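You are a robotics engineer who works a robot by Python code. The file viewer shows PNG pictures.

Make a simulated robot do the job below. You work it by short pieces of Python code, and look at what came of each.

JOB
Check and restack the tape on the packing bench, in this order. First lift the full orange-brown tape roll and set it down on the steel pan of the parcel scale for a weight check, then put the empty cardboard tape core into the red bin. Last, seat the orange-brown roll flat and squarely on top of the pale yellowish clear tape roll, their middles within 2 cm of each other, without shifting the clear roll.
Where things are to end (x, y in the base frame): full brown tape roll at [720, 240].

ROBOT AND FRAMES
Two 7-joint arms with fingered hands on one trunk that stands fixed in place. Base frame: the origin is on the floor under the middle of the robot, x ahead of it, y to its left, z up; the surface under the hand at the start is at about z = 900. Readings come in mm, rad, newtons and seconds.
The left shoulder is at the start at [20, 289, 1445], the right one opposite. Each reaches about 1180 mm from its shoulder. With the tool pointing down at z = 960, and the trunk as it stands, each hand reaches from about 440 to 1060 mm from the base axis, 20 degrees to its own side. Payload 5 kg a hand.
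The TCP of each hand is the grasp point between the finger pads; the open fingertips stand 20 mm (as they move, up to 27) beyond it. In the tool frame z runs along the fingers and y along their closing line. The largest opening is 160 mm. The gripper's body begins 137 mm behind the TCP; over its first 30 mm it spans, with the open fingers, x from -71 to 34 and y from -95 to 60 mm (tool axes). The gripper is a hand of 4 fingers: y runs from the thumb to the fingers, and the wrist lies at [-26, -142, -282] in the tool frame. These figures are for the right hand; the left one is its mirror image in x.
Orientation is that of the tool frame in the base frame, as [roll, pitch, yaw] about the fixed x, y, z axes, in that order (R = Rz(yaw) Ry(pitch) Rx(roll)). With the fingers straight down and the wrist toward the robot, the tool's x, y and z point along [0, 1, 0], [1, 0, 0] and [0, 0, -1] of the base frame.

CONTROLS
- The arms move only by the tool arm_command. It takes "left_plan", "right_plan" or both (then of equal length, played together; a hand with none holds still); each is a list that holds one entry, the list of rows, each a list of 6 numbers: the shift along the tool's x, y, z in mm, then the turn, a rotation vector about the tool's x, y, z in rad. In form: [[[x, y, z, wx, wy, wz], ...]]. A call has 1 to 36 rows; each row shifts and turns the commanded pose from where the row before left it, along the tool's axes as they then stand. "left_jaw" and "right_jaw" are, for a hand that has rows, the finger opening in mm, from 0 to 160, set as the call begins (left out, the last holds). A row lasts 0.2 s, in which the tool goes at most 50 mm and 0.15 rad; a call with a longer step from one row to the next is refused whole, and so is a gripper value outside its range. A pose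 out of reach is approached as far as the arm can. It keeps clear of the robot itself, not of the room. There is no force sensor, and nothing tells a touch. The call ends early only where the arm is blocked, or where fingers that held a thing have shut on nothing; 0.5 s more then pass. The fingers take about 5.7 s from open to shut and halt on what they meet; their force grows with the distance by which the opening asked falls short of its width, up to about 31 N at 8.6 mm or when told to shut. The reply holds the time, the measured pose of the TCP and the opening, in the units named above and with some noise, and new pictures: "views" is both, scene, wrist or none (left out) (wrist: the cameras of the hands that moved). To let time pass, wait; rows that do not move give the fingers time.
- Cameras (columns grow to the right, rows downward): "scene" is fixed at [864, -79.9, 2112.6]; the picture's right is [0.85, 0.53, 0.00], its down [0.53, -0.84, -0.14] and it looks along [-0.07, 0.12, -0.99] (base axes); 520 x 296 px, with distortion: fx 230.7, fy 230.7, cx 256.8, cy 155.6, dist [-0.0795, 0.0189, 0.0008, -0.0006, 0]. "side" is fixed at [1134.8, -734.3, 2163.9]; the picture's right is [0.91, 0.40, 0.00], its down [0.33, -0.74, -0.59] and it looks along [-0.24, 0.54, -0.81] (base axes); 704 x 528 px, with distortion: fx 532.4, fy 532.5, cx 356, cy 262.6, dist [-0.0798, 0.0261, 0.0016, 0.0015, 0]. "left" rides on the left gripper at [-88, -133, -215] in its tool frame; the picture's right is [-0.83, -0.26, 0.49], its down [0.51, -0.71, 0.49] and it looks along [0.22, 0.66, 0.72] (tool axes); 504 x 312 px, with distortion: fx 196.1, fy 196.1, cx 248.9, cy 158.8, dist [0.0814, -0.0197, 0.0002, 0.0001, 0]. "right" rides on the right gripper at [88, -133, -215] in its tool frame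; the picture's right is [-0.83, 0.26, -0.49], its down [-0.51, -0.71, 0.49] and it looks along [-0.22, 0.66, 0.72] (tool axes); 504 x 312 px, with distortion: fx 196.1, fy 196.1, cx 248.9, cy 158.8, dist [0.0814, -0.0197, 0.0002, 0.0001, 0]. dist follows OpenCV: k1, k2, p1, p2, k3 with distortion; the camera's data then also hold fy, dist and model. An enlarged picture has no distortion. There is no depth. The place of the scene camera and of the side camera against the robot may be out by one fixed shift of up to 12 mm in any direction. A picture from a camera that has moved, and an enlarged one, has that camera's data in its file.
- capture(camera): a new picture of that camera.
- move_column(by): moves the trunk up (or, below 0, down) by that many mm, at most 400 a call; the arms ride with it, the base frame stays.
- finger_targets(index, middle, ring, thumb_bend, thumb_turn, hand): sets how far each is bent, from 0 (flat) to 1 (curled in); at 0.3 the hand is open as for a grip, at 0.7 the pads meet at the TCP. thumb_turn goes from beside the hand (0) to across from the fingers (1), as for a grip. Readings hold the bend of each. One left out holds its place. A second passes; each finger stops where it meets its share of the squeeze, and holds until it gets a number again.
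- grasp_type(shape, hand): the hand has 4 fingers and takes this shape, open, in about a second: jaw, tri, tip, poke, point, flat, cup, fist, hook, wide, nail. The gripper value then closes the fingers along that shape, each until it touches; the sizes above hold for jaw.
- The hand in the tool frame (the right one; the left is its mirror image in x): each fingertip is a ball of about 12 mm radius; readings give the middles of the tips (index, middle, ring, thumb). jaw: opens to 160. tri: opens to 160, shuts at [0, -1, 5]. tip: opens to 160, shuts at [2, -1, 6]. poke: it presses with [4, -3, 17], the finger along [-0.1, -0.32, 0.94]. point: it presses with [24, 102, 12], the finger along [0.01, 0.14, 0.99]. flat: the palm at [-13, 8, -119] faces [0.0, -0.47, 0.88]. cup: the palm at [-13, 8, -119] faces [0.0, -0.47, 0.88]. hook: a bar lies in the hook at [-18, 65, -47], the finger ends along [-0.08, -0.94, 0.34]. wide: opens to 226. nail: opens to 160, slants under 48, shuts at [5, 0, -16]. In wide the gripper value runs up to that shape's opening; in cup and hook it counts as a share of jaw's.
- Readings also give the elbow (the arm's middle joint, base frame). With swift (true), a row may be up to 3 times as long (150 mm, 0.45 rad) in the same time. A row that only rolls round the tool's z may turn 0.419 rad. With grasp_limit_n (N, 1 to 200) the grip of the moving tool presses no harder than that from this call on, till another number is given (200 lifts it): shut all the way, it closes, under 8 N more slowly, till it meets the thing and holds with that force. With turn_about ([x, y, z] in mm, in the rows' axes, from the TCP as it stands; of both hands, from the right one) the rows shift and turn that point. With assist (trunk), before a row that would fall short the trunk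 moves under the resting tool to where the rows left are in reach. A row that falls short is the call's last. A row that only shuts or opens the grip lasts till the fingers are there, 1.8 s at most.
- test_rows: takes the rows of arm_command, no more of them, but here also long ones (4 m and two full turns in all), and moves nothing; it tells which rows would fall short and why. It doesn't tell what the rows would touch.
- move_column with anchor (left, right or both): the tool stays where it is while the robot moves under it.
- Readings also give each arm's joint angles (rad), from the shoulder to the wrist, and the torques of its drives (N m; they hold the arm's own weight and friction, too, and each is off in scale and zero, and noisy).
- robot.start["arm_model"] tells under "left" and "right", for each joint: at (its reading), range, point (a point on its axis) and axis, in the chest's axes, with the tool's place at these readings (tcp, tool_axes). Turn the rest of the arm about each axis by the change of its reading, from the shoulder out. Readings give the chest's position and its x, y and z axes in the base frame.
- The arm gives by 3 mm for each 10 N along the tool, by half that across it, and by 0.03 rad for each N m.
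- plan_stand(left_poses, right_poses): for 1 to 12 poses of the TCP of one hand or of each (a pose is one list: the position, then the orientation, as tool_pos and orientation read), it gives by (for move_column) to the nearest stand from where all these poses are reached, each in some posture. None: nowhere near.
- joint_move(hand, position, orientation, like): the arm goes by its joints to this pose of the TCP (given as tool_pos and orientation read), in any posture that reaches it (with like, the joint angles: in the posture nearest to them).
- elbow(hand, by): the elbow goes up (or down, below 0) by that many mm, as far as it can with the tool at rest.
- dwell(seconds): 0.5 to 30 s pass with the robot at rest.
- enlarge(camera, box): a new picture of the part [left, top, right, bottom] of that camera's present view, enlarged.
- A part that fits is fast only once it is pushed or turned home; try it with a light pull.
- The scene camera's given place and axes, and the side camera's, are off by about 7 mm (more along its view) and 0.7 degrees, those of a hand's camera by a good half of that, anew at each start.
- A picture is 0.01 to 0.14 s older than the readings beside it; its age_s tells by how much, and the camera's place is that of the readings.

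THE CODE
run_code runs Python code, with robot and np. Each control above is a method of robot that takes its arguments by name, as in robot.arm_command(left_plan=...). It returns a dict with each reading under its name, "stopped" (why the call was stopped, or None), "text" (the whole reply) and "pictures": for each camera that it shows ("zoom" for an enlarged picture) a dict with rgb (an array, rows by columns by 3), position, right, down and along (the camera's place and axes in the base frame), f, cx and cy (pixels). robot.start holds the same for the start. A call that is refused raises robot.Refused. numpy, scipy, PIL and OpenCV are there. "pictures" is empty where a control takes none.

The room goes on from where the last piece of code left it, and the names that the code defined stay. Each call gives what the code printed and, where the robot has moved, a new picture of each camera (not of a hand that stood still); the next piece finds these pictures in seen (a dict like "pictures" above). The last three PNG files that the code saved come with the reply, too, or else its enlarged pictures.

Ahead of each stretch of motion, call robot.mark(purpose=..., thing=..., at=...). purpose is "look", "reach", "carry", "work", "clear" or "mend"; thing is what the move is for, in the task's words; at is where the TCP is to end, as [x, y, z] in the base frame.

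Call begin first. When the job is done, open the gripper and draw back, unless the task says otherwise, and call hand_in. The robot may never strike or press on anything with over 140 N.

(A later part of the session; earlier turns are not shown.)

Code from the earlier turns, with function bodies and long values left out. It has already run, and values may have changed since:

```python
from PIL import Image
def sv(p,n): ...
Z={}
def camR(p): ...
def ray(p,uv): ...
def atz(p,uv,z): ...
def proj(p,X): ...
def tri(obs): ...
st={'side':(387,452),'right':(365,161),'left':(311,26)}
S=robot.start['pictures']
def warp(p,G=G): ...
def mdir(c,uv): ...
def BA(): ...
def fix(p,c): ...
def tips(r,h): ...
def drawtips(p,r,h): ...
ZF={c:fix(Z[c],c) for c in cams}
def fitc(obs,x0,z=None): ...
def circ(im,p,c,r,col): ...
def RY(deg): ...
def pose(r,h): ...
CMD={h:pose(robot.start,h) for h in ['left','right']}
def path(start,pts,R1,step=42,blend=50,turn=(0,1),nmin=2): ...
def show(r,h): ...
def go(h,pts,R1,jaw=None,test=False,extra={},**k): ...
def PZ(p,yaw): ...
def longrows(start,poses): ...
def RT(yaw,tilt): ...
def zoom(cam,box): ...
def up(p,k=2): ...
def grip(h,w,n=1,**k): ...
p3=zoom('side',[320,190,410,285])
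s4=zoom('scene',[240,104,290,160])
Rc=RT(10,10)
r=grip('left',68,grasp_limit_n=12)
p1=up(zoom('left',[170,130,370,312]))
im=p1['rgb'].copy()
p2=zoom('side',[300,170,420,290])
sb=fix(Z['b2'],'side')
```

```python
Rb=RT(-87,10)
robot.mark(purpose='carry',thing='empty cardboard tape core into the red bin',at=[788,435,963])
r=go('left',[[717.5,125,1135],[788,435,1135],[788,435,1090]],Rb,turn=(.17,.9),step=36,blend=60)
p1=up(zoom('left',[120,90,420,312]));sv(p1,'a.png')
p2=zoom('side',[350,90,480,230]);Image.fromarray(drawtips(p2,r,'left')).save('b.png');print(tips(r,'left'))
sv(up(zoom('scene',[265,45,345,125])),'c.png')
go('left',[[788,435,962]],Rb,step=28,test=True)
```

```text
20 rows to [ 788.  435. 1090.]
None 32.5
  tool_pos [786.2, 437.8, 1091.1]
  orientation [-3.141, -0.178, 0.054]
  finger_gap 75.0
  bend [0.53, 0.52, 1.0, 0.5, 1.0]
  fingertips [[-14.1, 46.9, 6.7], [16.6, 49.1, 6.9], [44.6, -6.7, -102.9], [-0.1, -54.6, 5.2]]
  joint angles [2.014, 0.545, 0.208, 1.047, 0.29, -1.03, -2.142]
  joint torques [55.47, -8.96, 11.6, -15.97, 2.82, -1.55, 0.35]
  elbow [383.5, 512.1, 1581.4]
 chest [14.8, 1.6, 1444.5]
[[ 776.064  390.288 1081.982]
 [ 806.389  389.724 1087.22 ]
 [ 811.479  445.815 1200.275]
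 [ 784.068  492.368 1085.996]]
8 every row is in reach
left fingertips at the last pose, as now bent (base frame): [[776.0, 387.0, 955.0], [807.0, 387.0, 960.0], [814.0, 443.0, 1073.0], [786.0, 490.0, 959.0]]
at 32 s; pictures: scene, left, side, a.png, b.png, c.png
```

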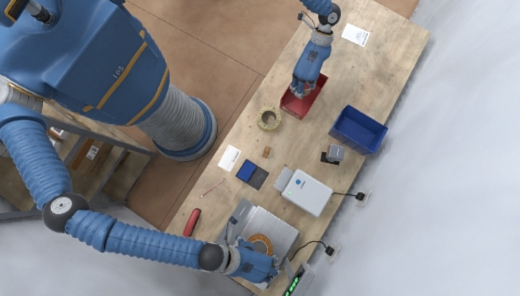

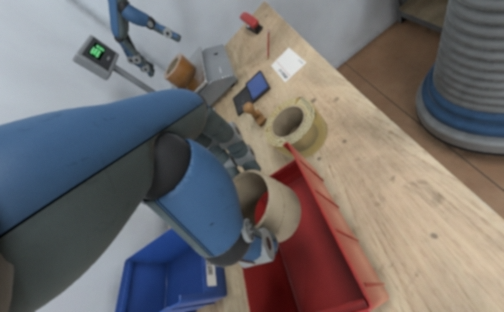

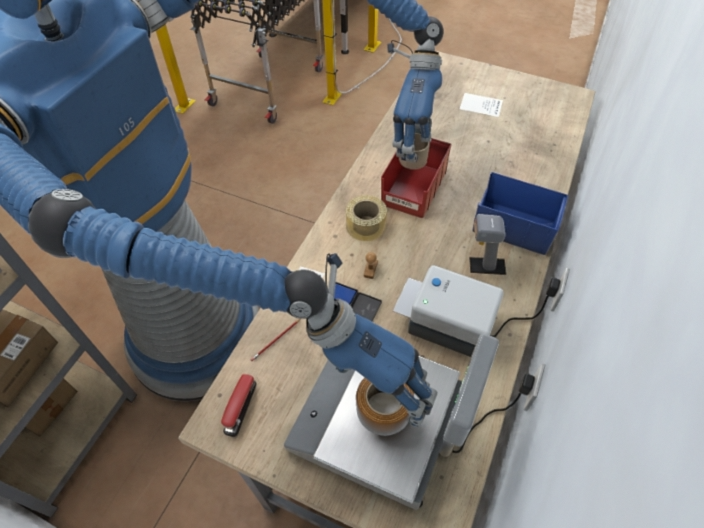

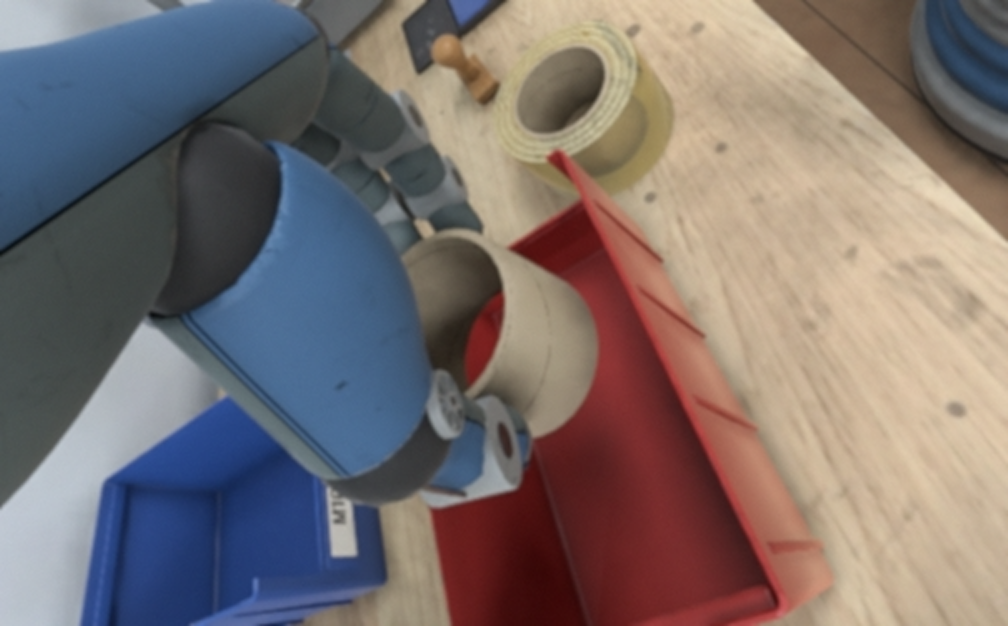

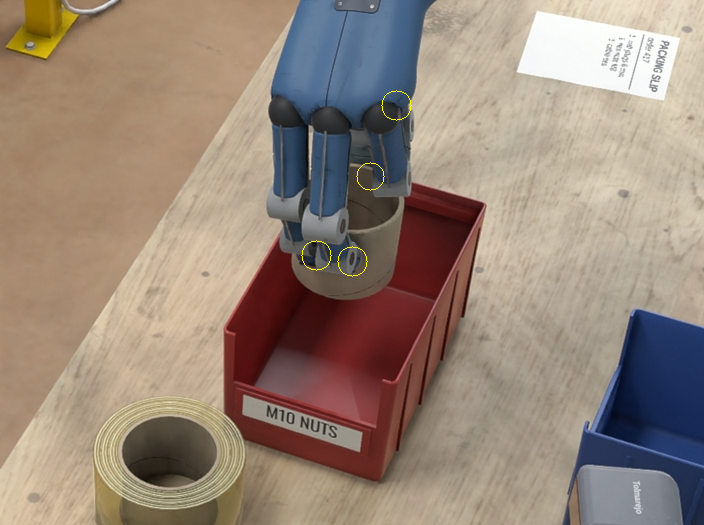

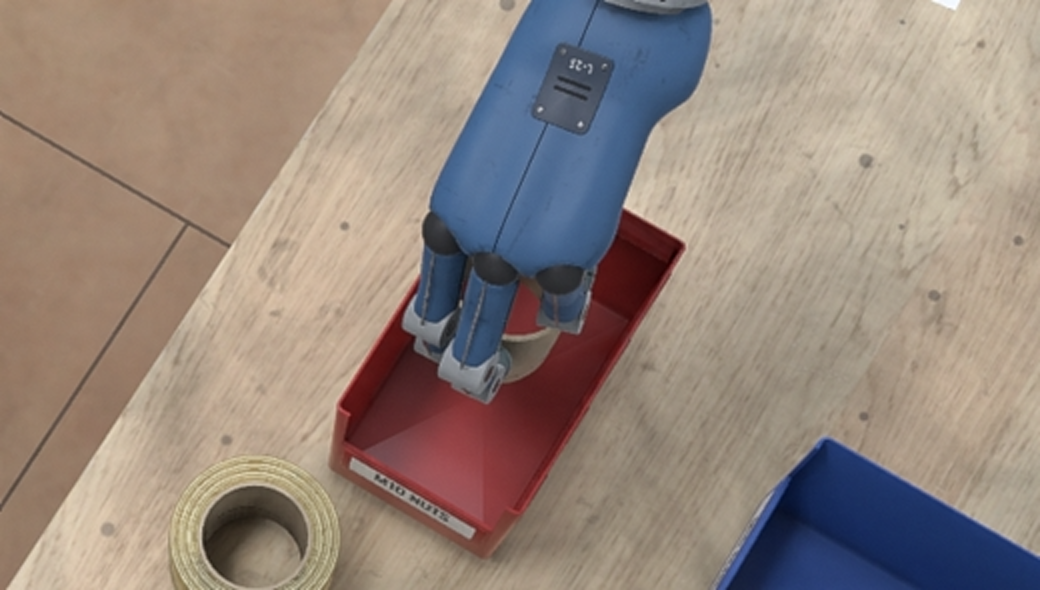

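```python
r=go('left',[[792,434,962]],Rb,step=28)
p1=up(zoom('left',[170,130,370,312]));sv(p1,'a.png')
p2=zoom('side',[350,90,480,230]);sv(p2,'b.png')
```

```text
8 rows to [792. 434. 962.]
None 34.4
  tool_pos [791.4, 435.9, 965.7]
  orientation [-3.141, -0.178, 0.054]
  finger_gap 75.0
  bend [0.53, 0.52, 1.0, 0.5, 1.0]
  fingertips [[-14.1, 46.9, 6.7], [15.8, 49.6, 6.2], [44.6, -6.7, -102.9], [-0.1, -54.6, 5.2]]
  joint angles [1.758, 0.536, 0.305, 0.899, 0.318, -0.983, -2.229]
  joint torques [54.35, -3.3, 10.74, -14.15, 2.51, -1.95, 0.34]
  elbow [408.1, 510.1, 1485.3]
 chest [14.6, 1.4, 1444.6]
at 34 s; pictures: scene, left, side, a.png, b.png
```

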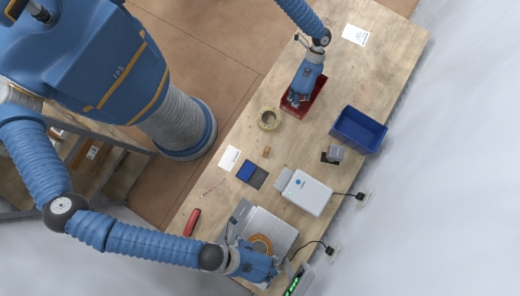

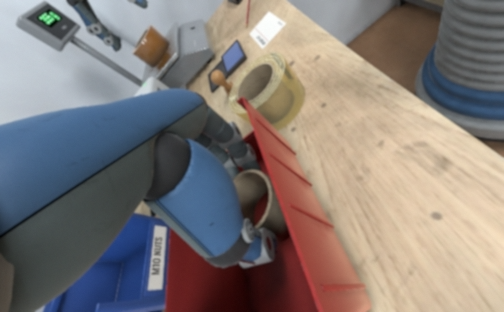

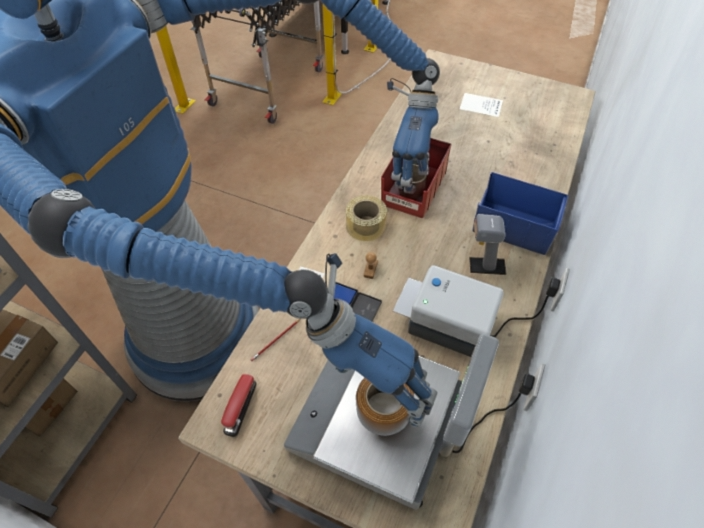

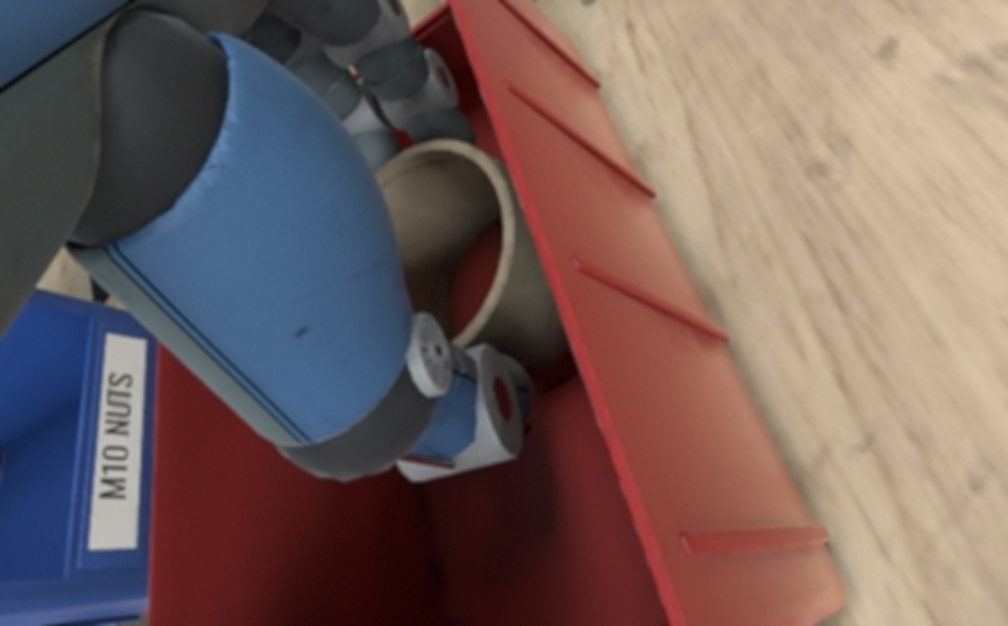

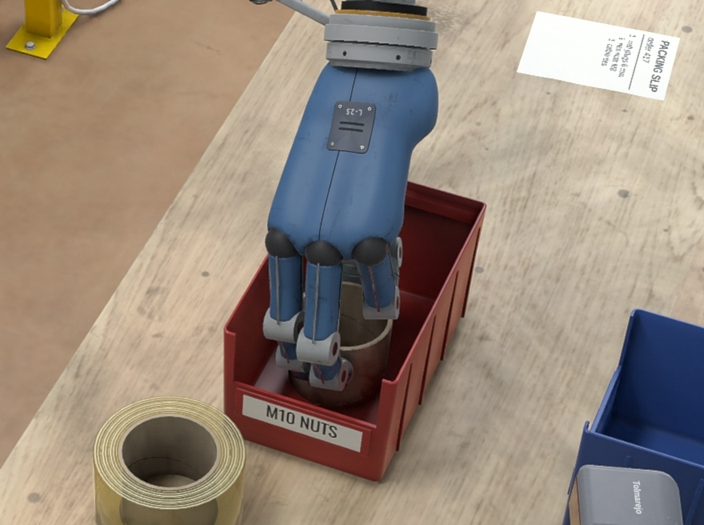

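```python
robot.mark(purpose='clear',thing='empty cardboard tape core in the red bin',at=[740,570,1220])
r=grip('left',100)
r=go('left',[[792,435,1130],[740,570,1220]],Rb,step=38,blend=45)
p2=zoom('side',[335,125,465,250]);sv(p2,'b.png')
sv(up(zoom('scene',[250,60,335,135])),'c.png')
pr=up(zoom('right',[130,110,330,312]));im=pr['rgb'].copy()
circ(im,pr,[1002,-316,1081],61,(0,255,0));circ(im,pr,[1002,-316,1081],38,(0,255,0));circ(im,pr,[1002,-316,1009],61,(255,0,255))
Image.fromarray(im).save('a.png');show(r,'right')
```

```text
None 36.4
  tool_pos [791.9, 433.2, 963.9]
  orientation [-3.14, -0.178, 0.054]
  finger_gap 101.0
  bend [0.45, 0.45, 0.95, 0.44, 0.99]
  fingertips [[-15.7, 61.9, 5.7], [15.4, 63.4, 7.0], [44.6, -11.5, -86.3], [0.2, -63.6, 5.0]]
  joint angles [1.761, 0.536, 0.305, 0.911, 0.318, -0.974, -2.229]
  joint torques [55.48, -3.72, 10.06, -15.21, 2.66, -1.94, 0.45]
  elbow [409.7, 506.6, 1487.5]
 chest [14.8, 1.4, 1444.5]
12 rows to [ 740.  570. 1220.]
None 39.2
  tool_pos [739.2, 569.3, 1222.0]
  orientation [3.14, -0.178, 0.053]
  finger_gap 101.0
  bend [0.45, 0.45, 0.95, 0.44, 0.99]
  fingertips [[-15.7, 61.9, 5.7], [15.4, 63.4, 7.0], [44.6, -11.5, -86.3], [0.2, -63.6, 5.0]]
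  joint angles [2.217, 0.675, 0.098, 0.956, 0.194, -1.311, -2.126]
  joint torques [48.84, -17.92, 11.13, -16.94, 3.17, -1.57, 0.57]
  elbow [321.0, 566.2, 1630.5]
 chest [13.1, 3.7, 1444.8]
None 39.2
  tool_pos [993.5, -310.3, 1125.9]
  orientation [-3.14, 0.0, 1.57]
  finger_gap 151.3
  bend [0.32, 0.32, 0.32, 0.32, 0.97]
  fingertips [[10.0, 87.8, 6.2], [-19.0, 87.6, 5.6], [-48.1, 89.1, 1.4], [-0.8, -90.1, 4.5]]
  joint angles [1.759, 0.375, 0.937, 0.796, 1.831, 0.698, -2.691]
  joint torques [67.41, -1.44, 11.89, -11.79, -1.2, -3.43, 0.37]
  elbow [443.9, -427.7, 1504.9]
 chest [13.1, 3.7, 1444.8]
at 39 s; pictures: scene, left, side, b.png, c.png, a.png
```

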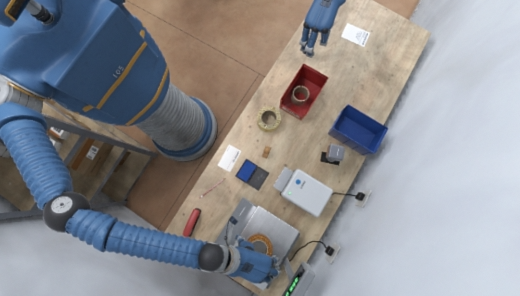

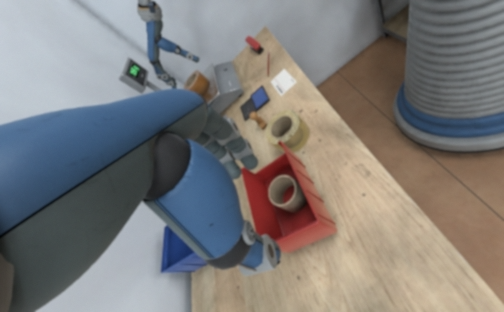

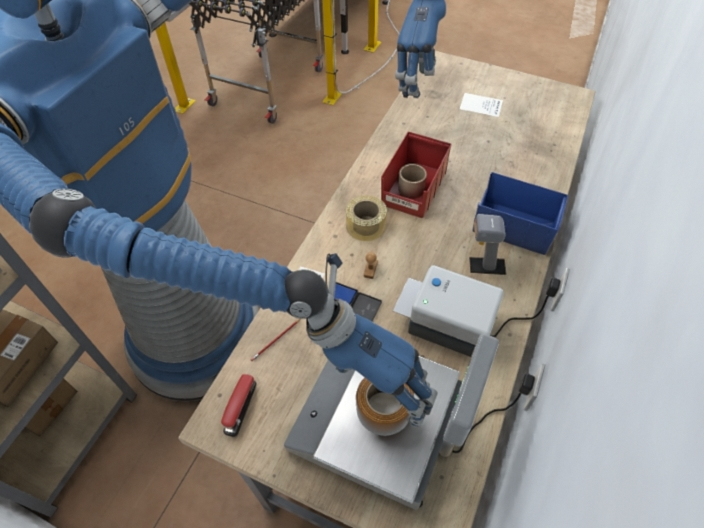

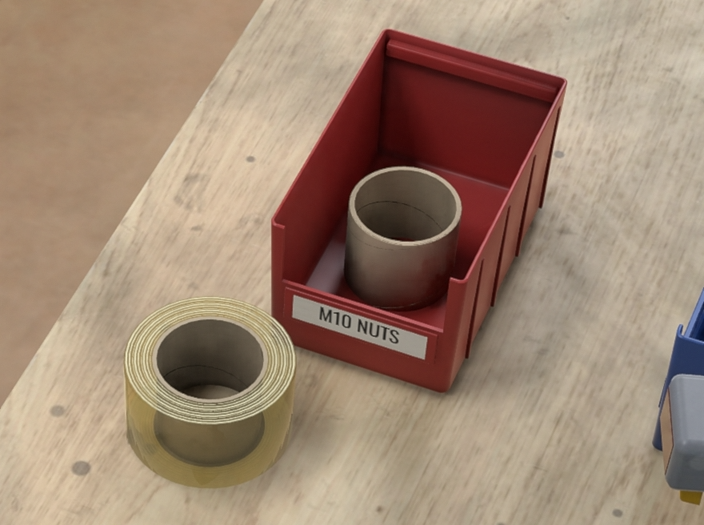

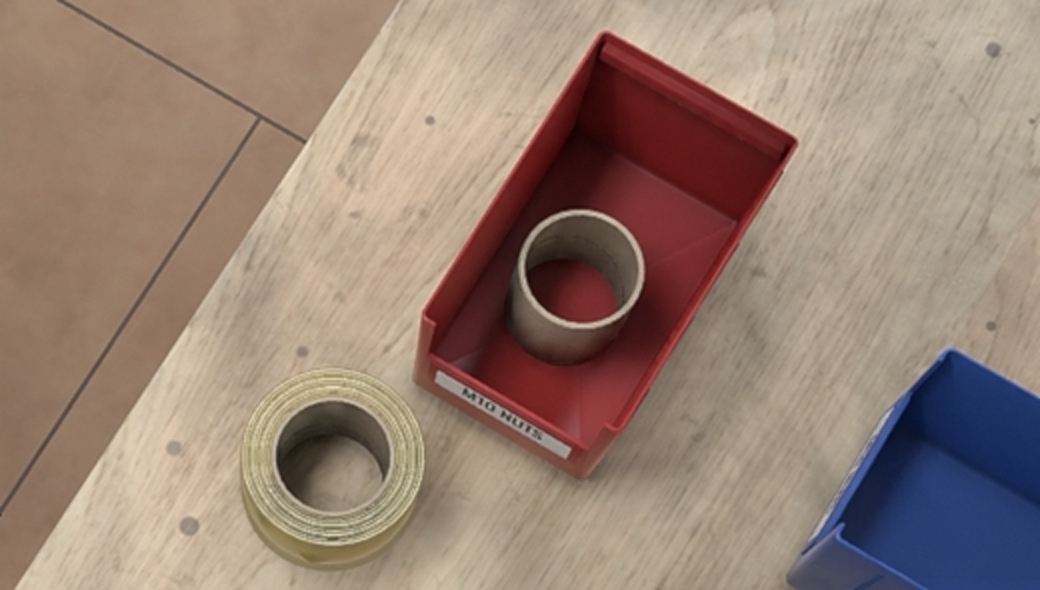

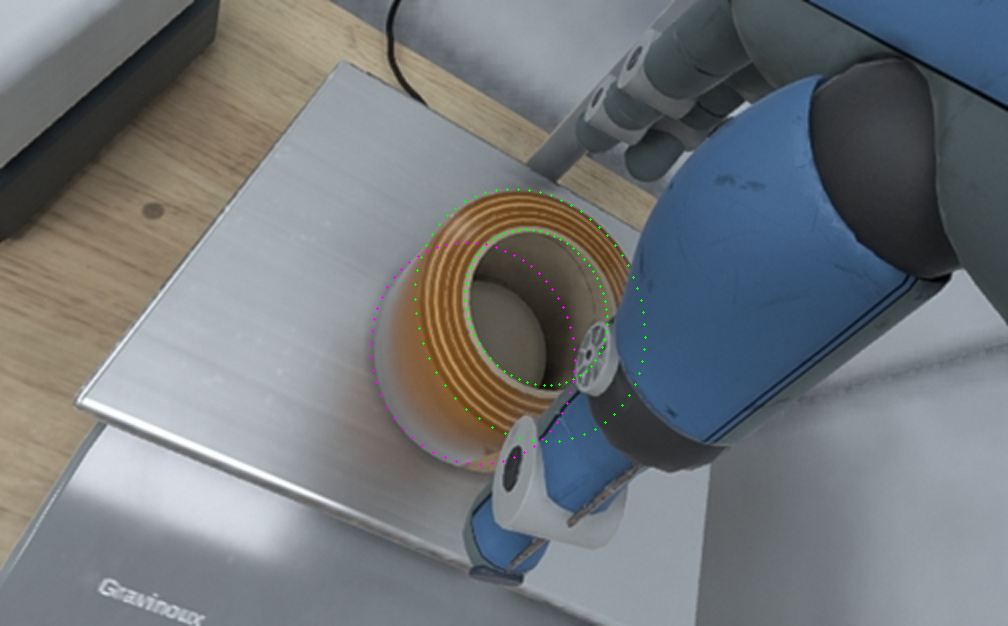

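```python
robot.mark(purpose='reach',thing='full orange-brown tape roll on the scale pan',at=[1002,-312,1054])
r=go('right',[[1002,-311.5,1100],[1002,-311.5,1054]],RY(0),step=26,blend=12)
r=grip('right',107)
rg2=r
pr=up(zoom('right',[130,110,330,312]));sv(pr,'a.png')
Rf=RY(15);f=np.array([717.3,238,0])+4*Rf[:,0]
go('right',[[1000,-311,1140],[f[0],f[1],1140],[f[0],f[1],1022]],Rf,turn=(.15,.85),step=38,blend=45,test=True)
```

```text
6 rows to [1002.  -311.5 1054. ]
None 41.7
  tool_pos [1001.6, -312.7, 1055.3]
  orientation [-3.136, -0.001, 1.57]
  finger_gap 151.3
  bend [0.32, 0.32, 0.32, 0.32, 0.97]
  fingertips [[10.0, 87.8, 6.2], [-19.0, 87.6, 5.6], [-48.1, 89.1, 1.4], [-0.8, -90.1, 4.5]]
  joint angles [1.63, 0.332, 0.972, 0.667, 1.843, 0.651, -2.759]
  joint torques [67.07, -0.12, 12.54, -13.16, -0.66, -3.36, 0.32]
  elbow [452.2, -404.0, 1452.1]
 chest [13.3, 3.7, 1444.8]
None 43.4
  tool_pos [1001.4, -312.5, 1055.3]
  orientation [-3.134, -0.001, 1.57]
  finger_gap 113.8
  bend [0.42, 0.41, 0.45, 0.42, 0.99]
  fingertips [[10.8, 69.7, 5.7], [-20.5, 69.4, 6.0], [-48.6, 64.1, 0.6], [0.1, -70.4, 5.3]]
  joint angles [1.63, 0.33, 0.972, 0.665, 1.845, 0.653, -2.761]
  joint torques [68.27, 0.87, 10.32, -10.73, -0.85, -3.63, 0.3]
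  elbow [452.2, -404.0, 1452.1]
 chest [13.2, 3.7, 1444.8]
24 every row is in reach
right fingertips at the last pose, as now bent (base frame): [[779.0, 269.0, 1018.0], [788.0, 239.0, 1018.0], [789.0, 211.0, 1023.0], [647.0, 222.0, 1019.0]]
at 43 s; pictures: scene, right, side, a.png
```

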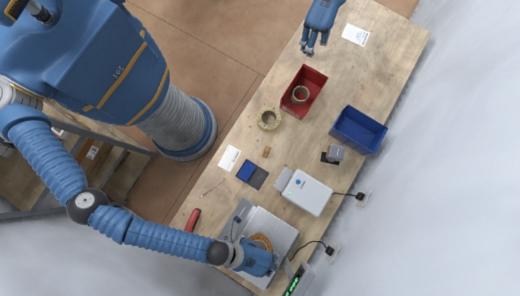

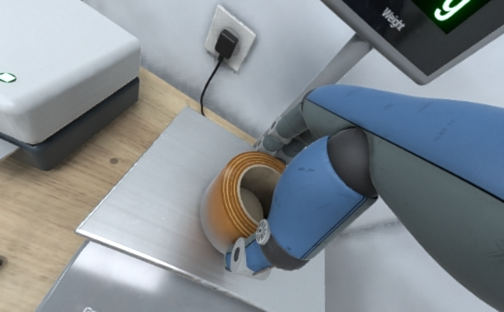

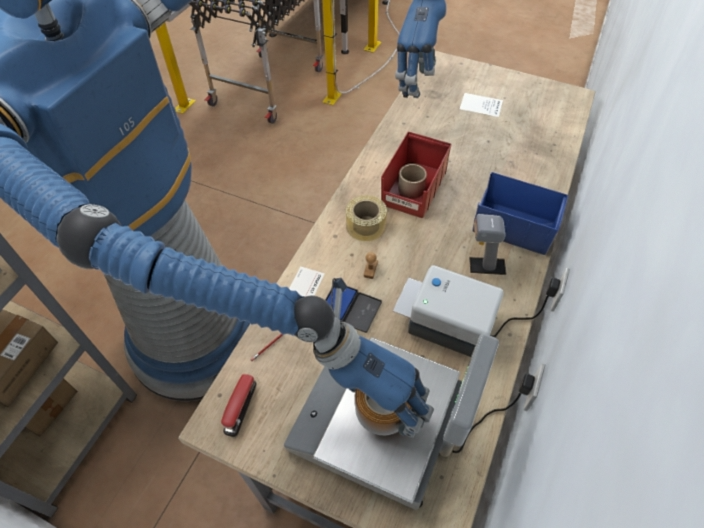

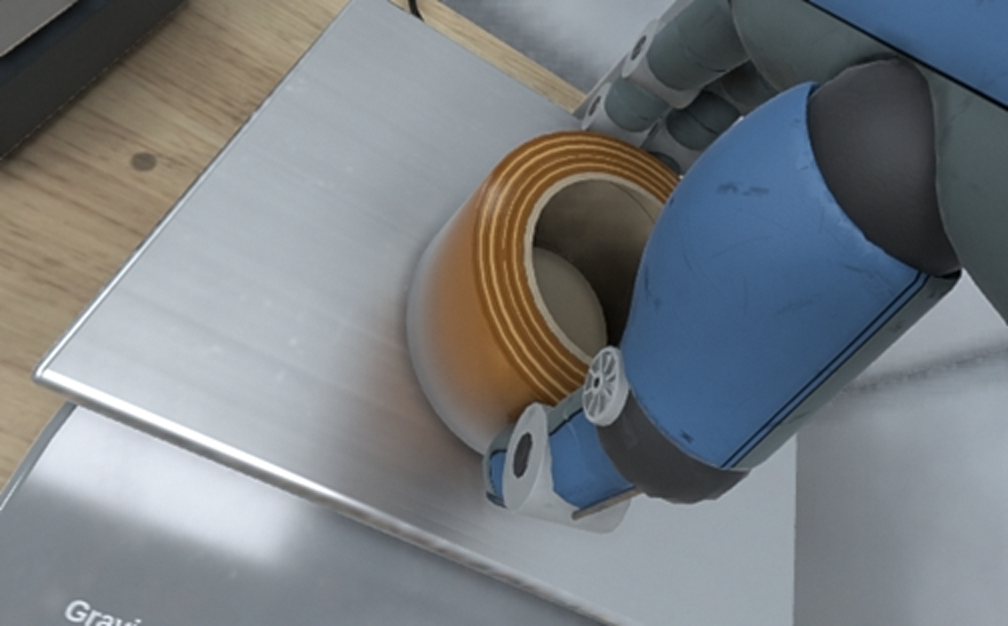

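```python
f=np.array([717.5,238.3,0])+5*Rf[:,0]
robot.mark(purpose='carry',thing='orange-brown tape roll onto the clear tape roll',at=[f[0],f[1],1022])
r=go('right',[[1000,-311,1140],[f[0],f[1],1140],[f[0],f[1],1045]],Rf,turn=(.15,.85),step=38,blend=45)
pr=up(zoom('right',[130,110,330,312]));im=pr['rgb'].copy()
P,R=pose(r,'right');cb=P+R@np.array([-5,-.5,-25.5]);print(cb)
circ(im,pr,cb,60.5,(0,255,0));circ(im,pr,cb,38,(0,255,0))
for z in (906,978): circ(im,pr,[716.4,236.5,z],60.5,(255,0,255))
Image.fromarray(im).save('a.png')
p2=zoom('side',[320,165,420,255]);im=np.asarray(p2['rgb']).astype('uint8').copy()
for z in (906,978,cb[2]-72,cb[2]): circ(im,p2,[716.4,236.5,z],60.5,(255,0,255))
Image.fromarray(im).save('b.png')
p3=up(zoom('left',[250,85,330,160]));im=p3['rgb'].copy()
for z in (906,978,cb[2]-72,cb[2]): circ(im,p3,[716.4,236.5,z],60.5,(255,0,255))
Image.fromarray(im).save('c.png')
```

```text
24 rows to [ 716.206  243.13  1045.   ]
None 49.0
  tool_pos [716.8, 242.1, 1045.5]
  orientation [3.14, -0.003, 1.833]
  finger_gap 115.2
  bend [0.42, 0.41, 0.45, 0.41, 0.99]
  fingertips [[11.7, 68.4, 7.6], [-20.5, 69.4, 6.0], [-48.6, 64.1, 0.6], [0.1, -70.4, 5.3]]
  joint angles [1.874, -0.251, 0.873, 1.293, 1.332, 0.75, -1.593]
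  joint torques [54.19, 10.77, 14.42, -13.56, -2.92, -0.49, 0.35]
  elbow [433.3, -153.0, 1550.8]
 chest [13.1, 7.0, 1443.8]
[ 717.594  237.057 1070.984]
at 49 s; pictures: scene, right, side, a.png, b.png, c.png
```

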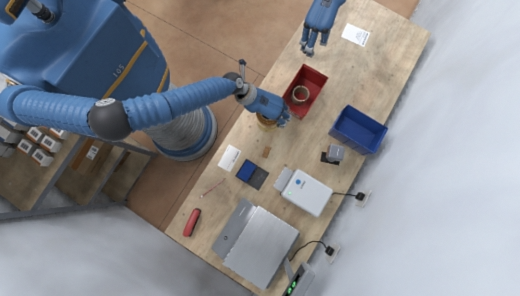

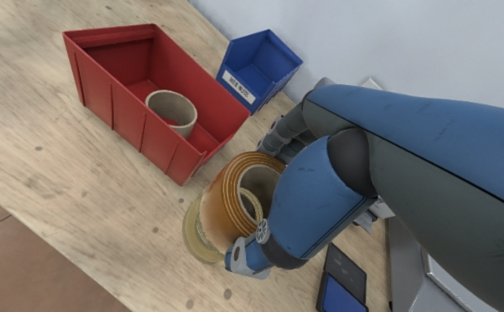

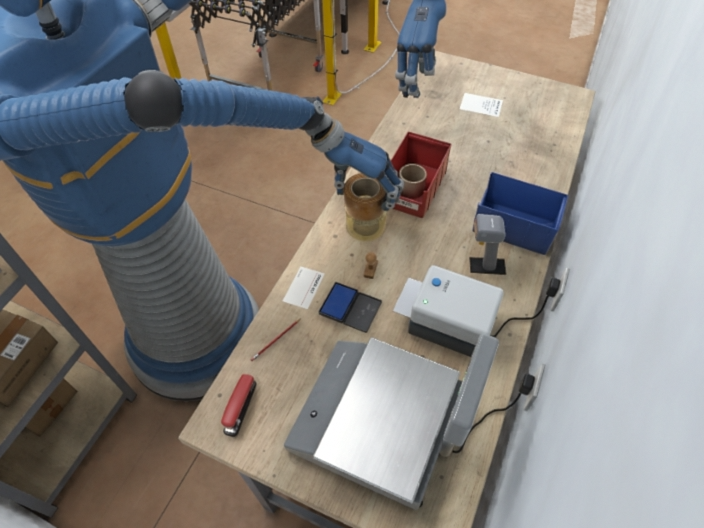

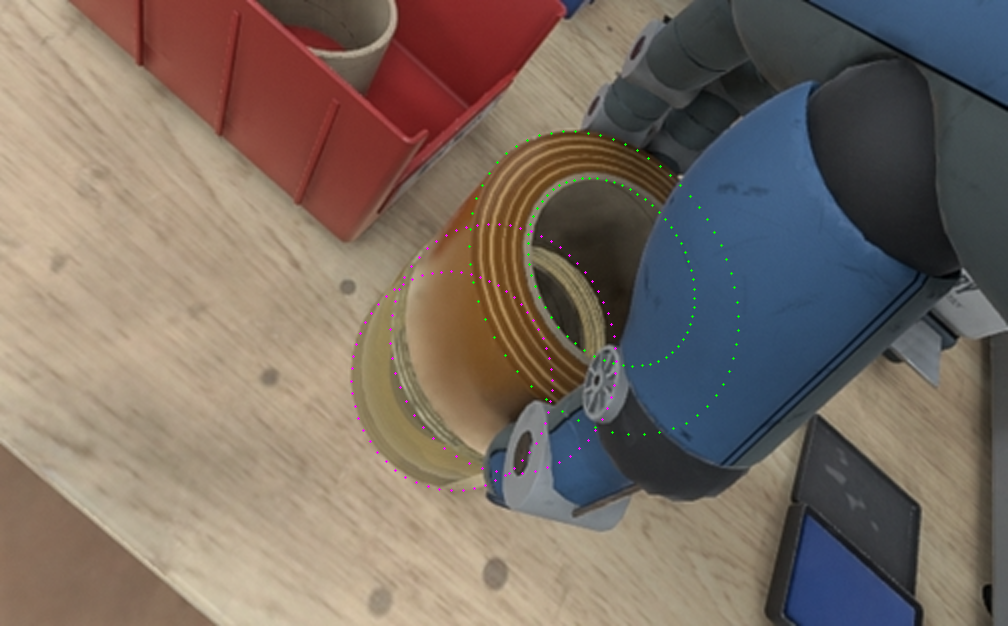

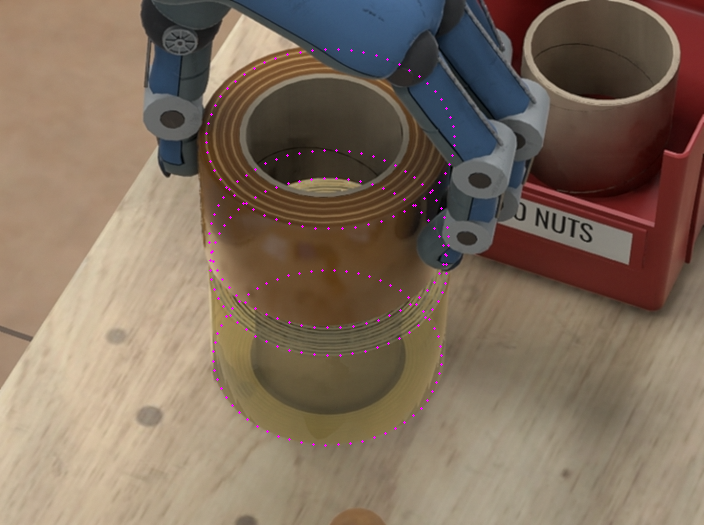

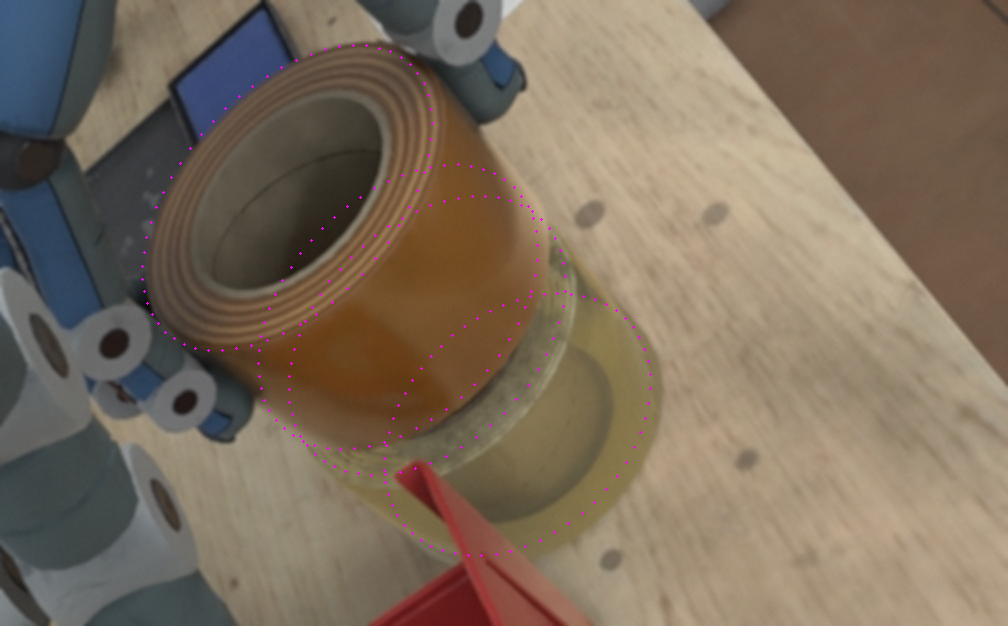

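```python
f=f+np.array([1.5,.5,0])
r=go('right',[[f[0],f[1],1021.5]],Rf,step=9)
pr=up(zoom('right',[130,110,330,312]));sv(pr,'a.png')
sv(zoom('side',[320,165,420,255]),'b.png');sv(up(zoom('left',[250,85,330,160])),'c.png')
```

```text
4 rows to [ 717.706  243.63  1021.5  ]
None 50.3
  tool_pos [716.6, 242.3, 1023.7]
  orientation [-3.141, -0.003, 1.835]
  finger_gap 114.5
  bend [0.41, 0.41, 0.45, 0.42, 0.99]
  fingertips [[11.7, 68.4, 7.6], [-19.9, 69.4, 6.7], [-48.6, 64.1, 0.6], [0.1, -70.4, 5.3]]
  joint angles [1.838, -0.264, 0.852, 1.271, 1.307, 0.738, -1.576]
  joint torques [55.58, 9.06, 14.08, -12.66, -3.03, -0.38, 0.42]
  elbow [436.2, -147.2, 1534.0]
 chest [13.1, 7.2, 1443.8]
at 50 s; pictures: scene, right, side, a.png, b.png, c.png
```

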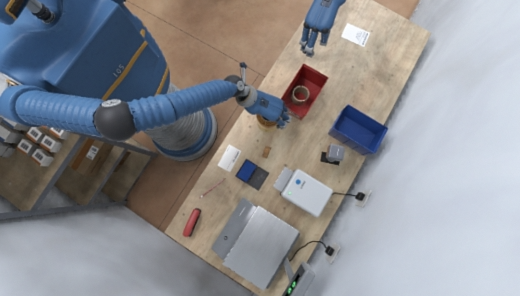

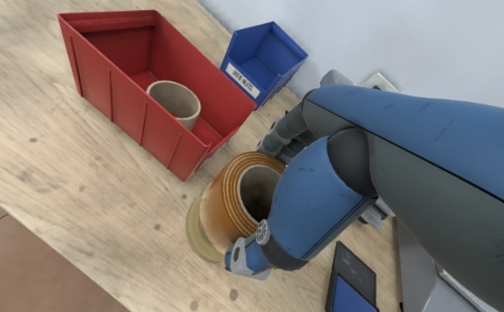

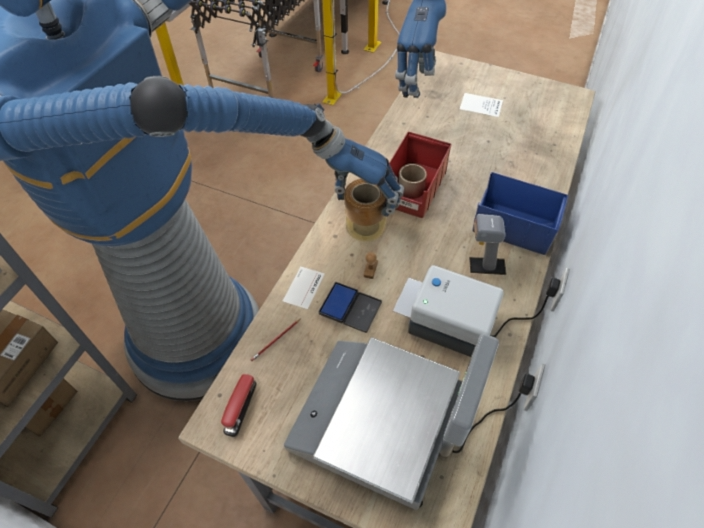

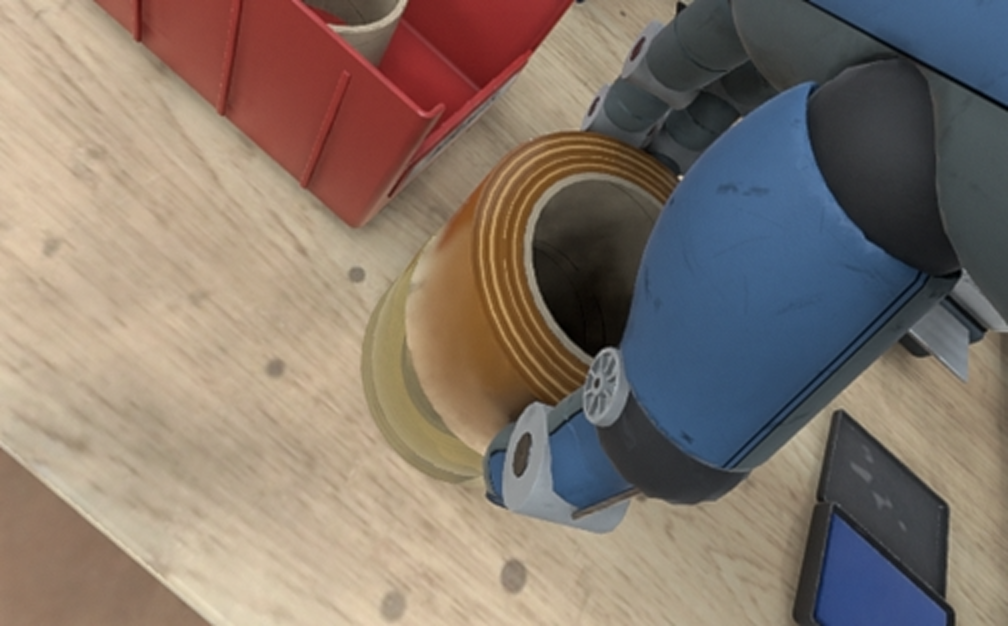

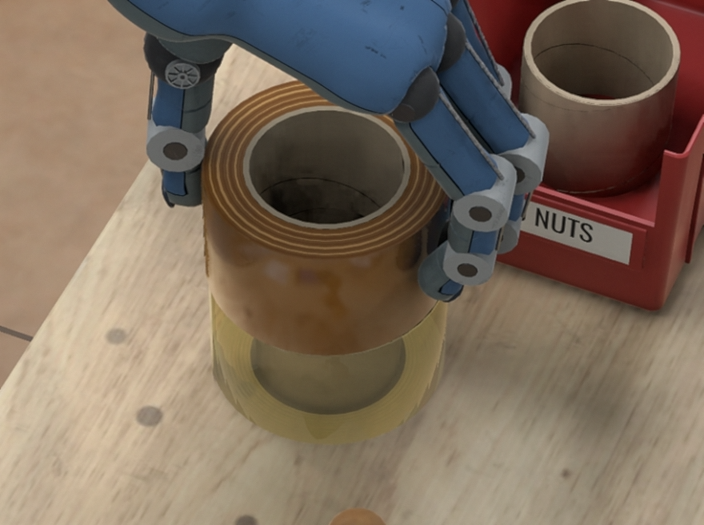

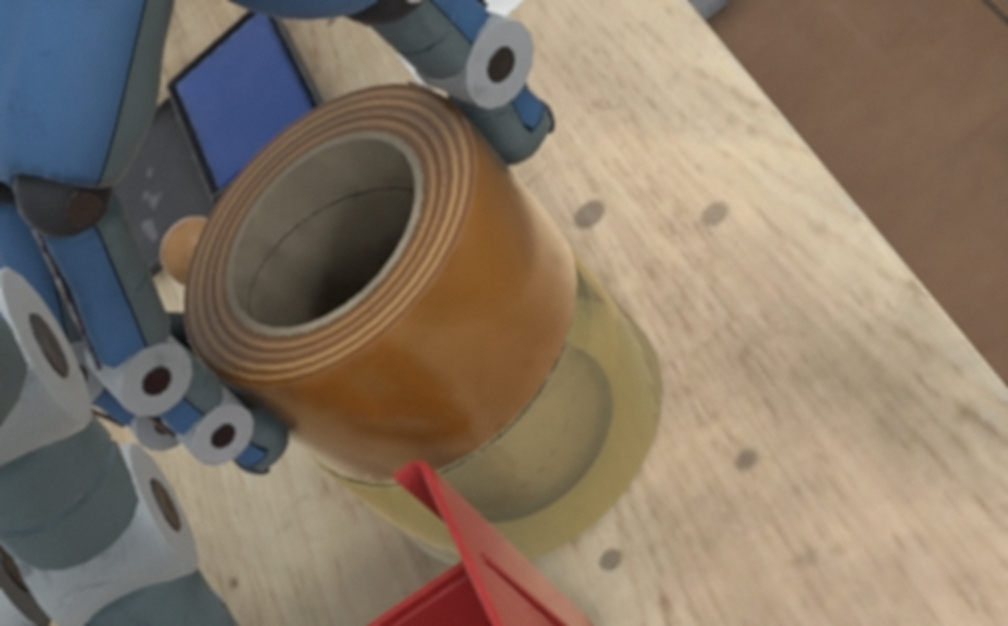

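```python
robot.mark(purpose='clear',thing='orange-brown tape roll on the clear tape roll',at=[670,20,1230])
r=grip('right',152)
r=go('right',[[f[0],f[1],1150],[670,20,1230]],Rf,step=38,blend=45)
pa=zoom('side',[320,180,410,270]);pb=zoom('scene',[243,102,287,150])
ims=[]
for p in (pa,up(pb)):
    im=np.asarray(p['rgb']).astype('uint8').copy()
    circ(im,p,[716.4,236.5,1049.5],60.5,(0,255,0));circ(im,p,[716.4,236.5,1049.5],38,(0,255,0));circ(im,p,[716.4,236.5,906],60.5,(255,0,255));ims.append(im)
Image.fromarray(ims[0]).save('a.png');Image.fromarray(ims[1]).save('b.png')
now=robot.capture(camera='side')['pictures']['side']
Image.fromarray(np.clip(np.abs(now['rgb'].astype(int)-S['side']['rgb'].astype(int))*3,0,255).astype('uint8')).save('c.png')
```

```text
None 51.8
  tool_pos [716.6, 242.7, 1023.9]
  orientation [3.14, -0.003, 1.835]
  finger_gap 150.3
  bend [0.33, 0.32, 0.32, 0.32, 0.98]
  fingertips [[11.1, 82.4, 8.4], [-19.3, 88.0, 6.5], [-48.6, 89.3, 1.6], [0.1, -88.6, 3.7]]
  joint angles [1.838, -0.265, 0.852, 1.267, 1.307, 0.738, -1.578]
  joint torques [50.98, 11.01, 13.91, -12.42, -2.61, -0.31, 0.36]
  elbow [436.2, -147.2, 1534.0]
 chest [12.7, 7.0, 1443.8]
13 rows to [ 670.   20. 1230.]
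None 55.0
  tool_pos [668.2, 18.0, 1231.9]
  orientation [3.14, -0.004, 1.835]
  finger_gap 149.8
  bend [0.32, 0.32, 0.32, 0.32, 0.97]
  fingertips [[11.2, 87.9, 5.8], [-19.3, 88.0, 6.5], [-47.7, 89.4, 1.2], [0.1, -88.6, 3.7]]
  joint angles [2.271, 0.269, 0.908, 1.88, 1.395, 0.773, -1.696]
  joint torques [46.77, 6.9, 16.75, -13.2, -2.7, -0.46, 0.44]
  elbow [369.6, -380.4, 1712.1]
 chest [12.6, 4.0, 1444.4]
at 55 s; pictures: scene, right, side, a.png, b.png, c.png
```

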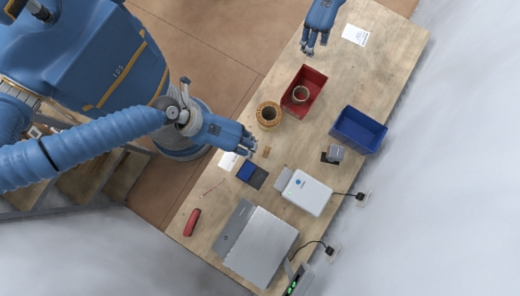

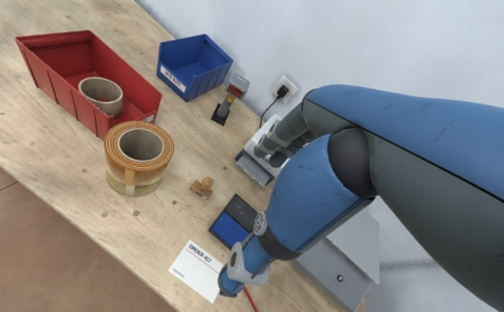

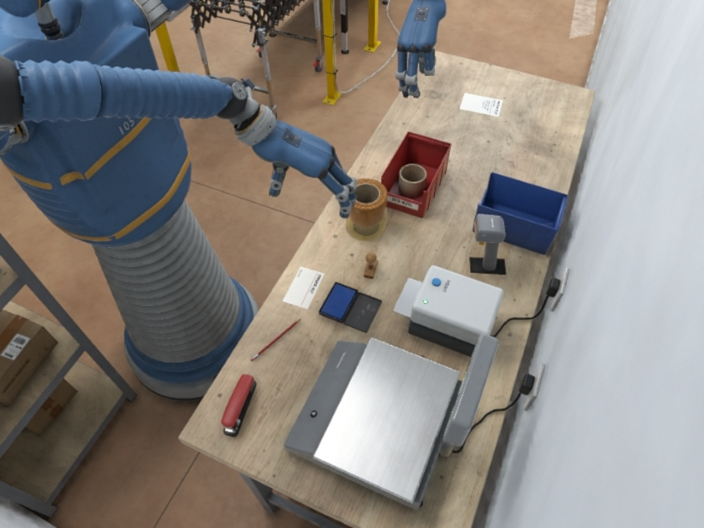

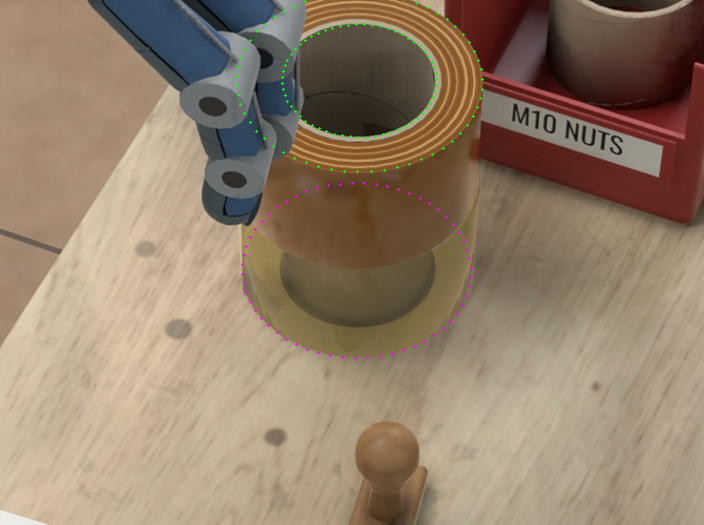

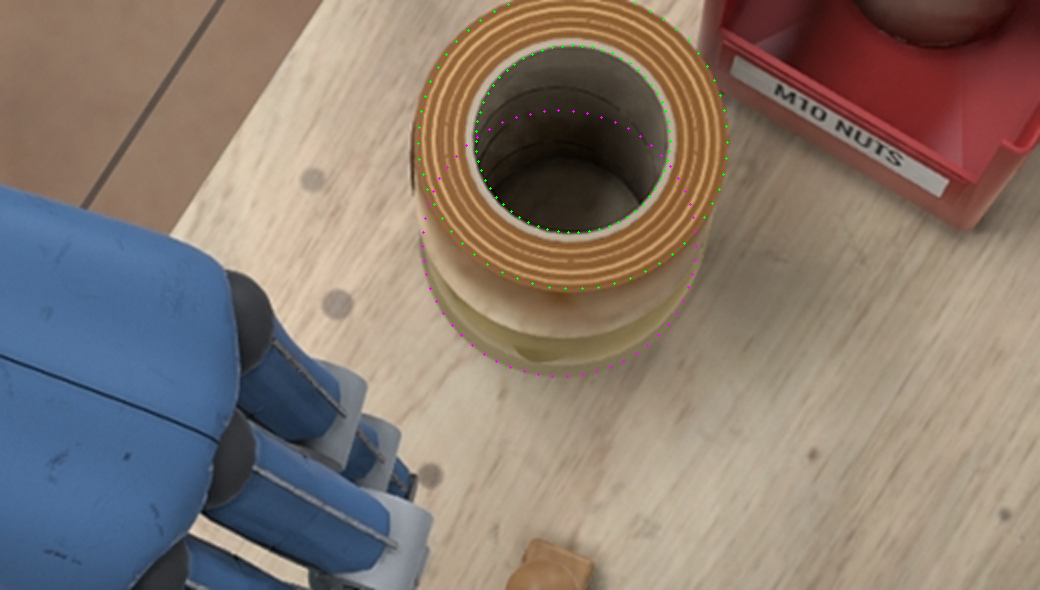

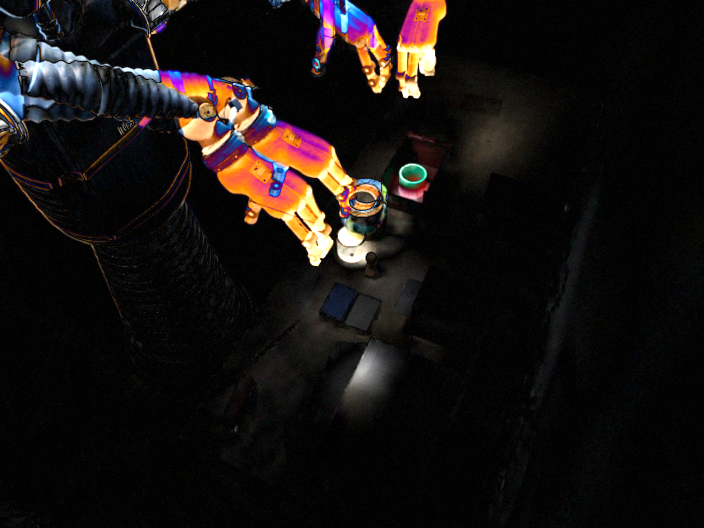

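Request:
hand_in()

```text
Handed in.
```

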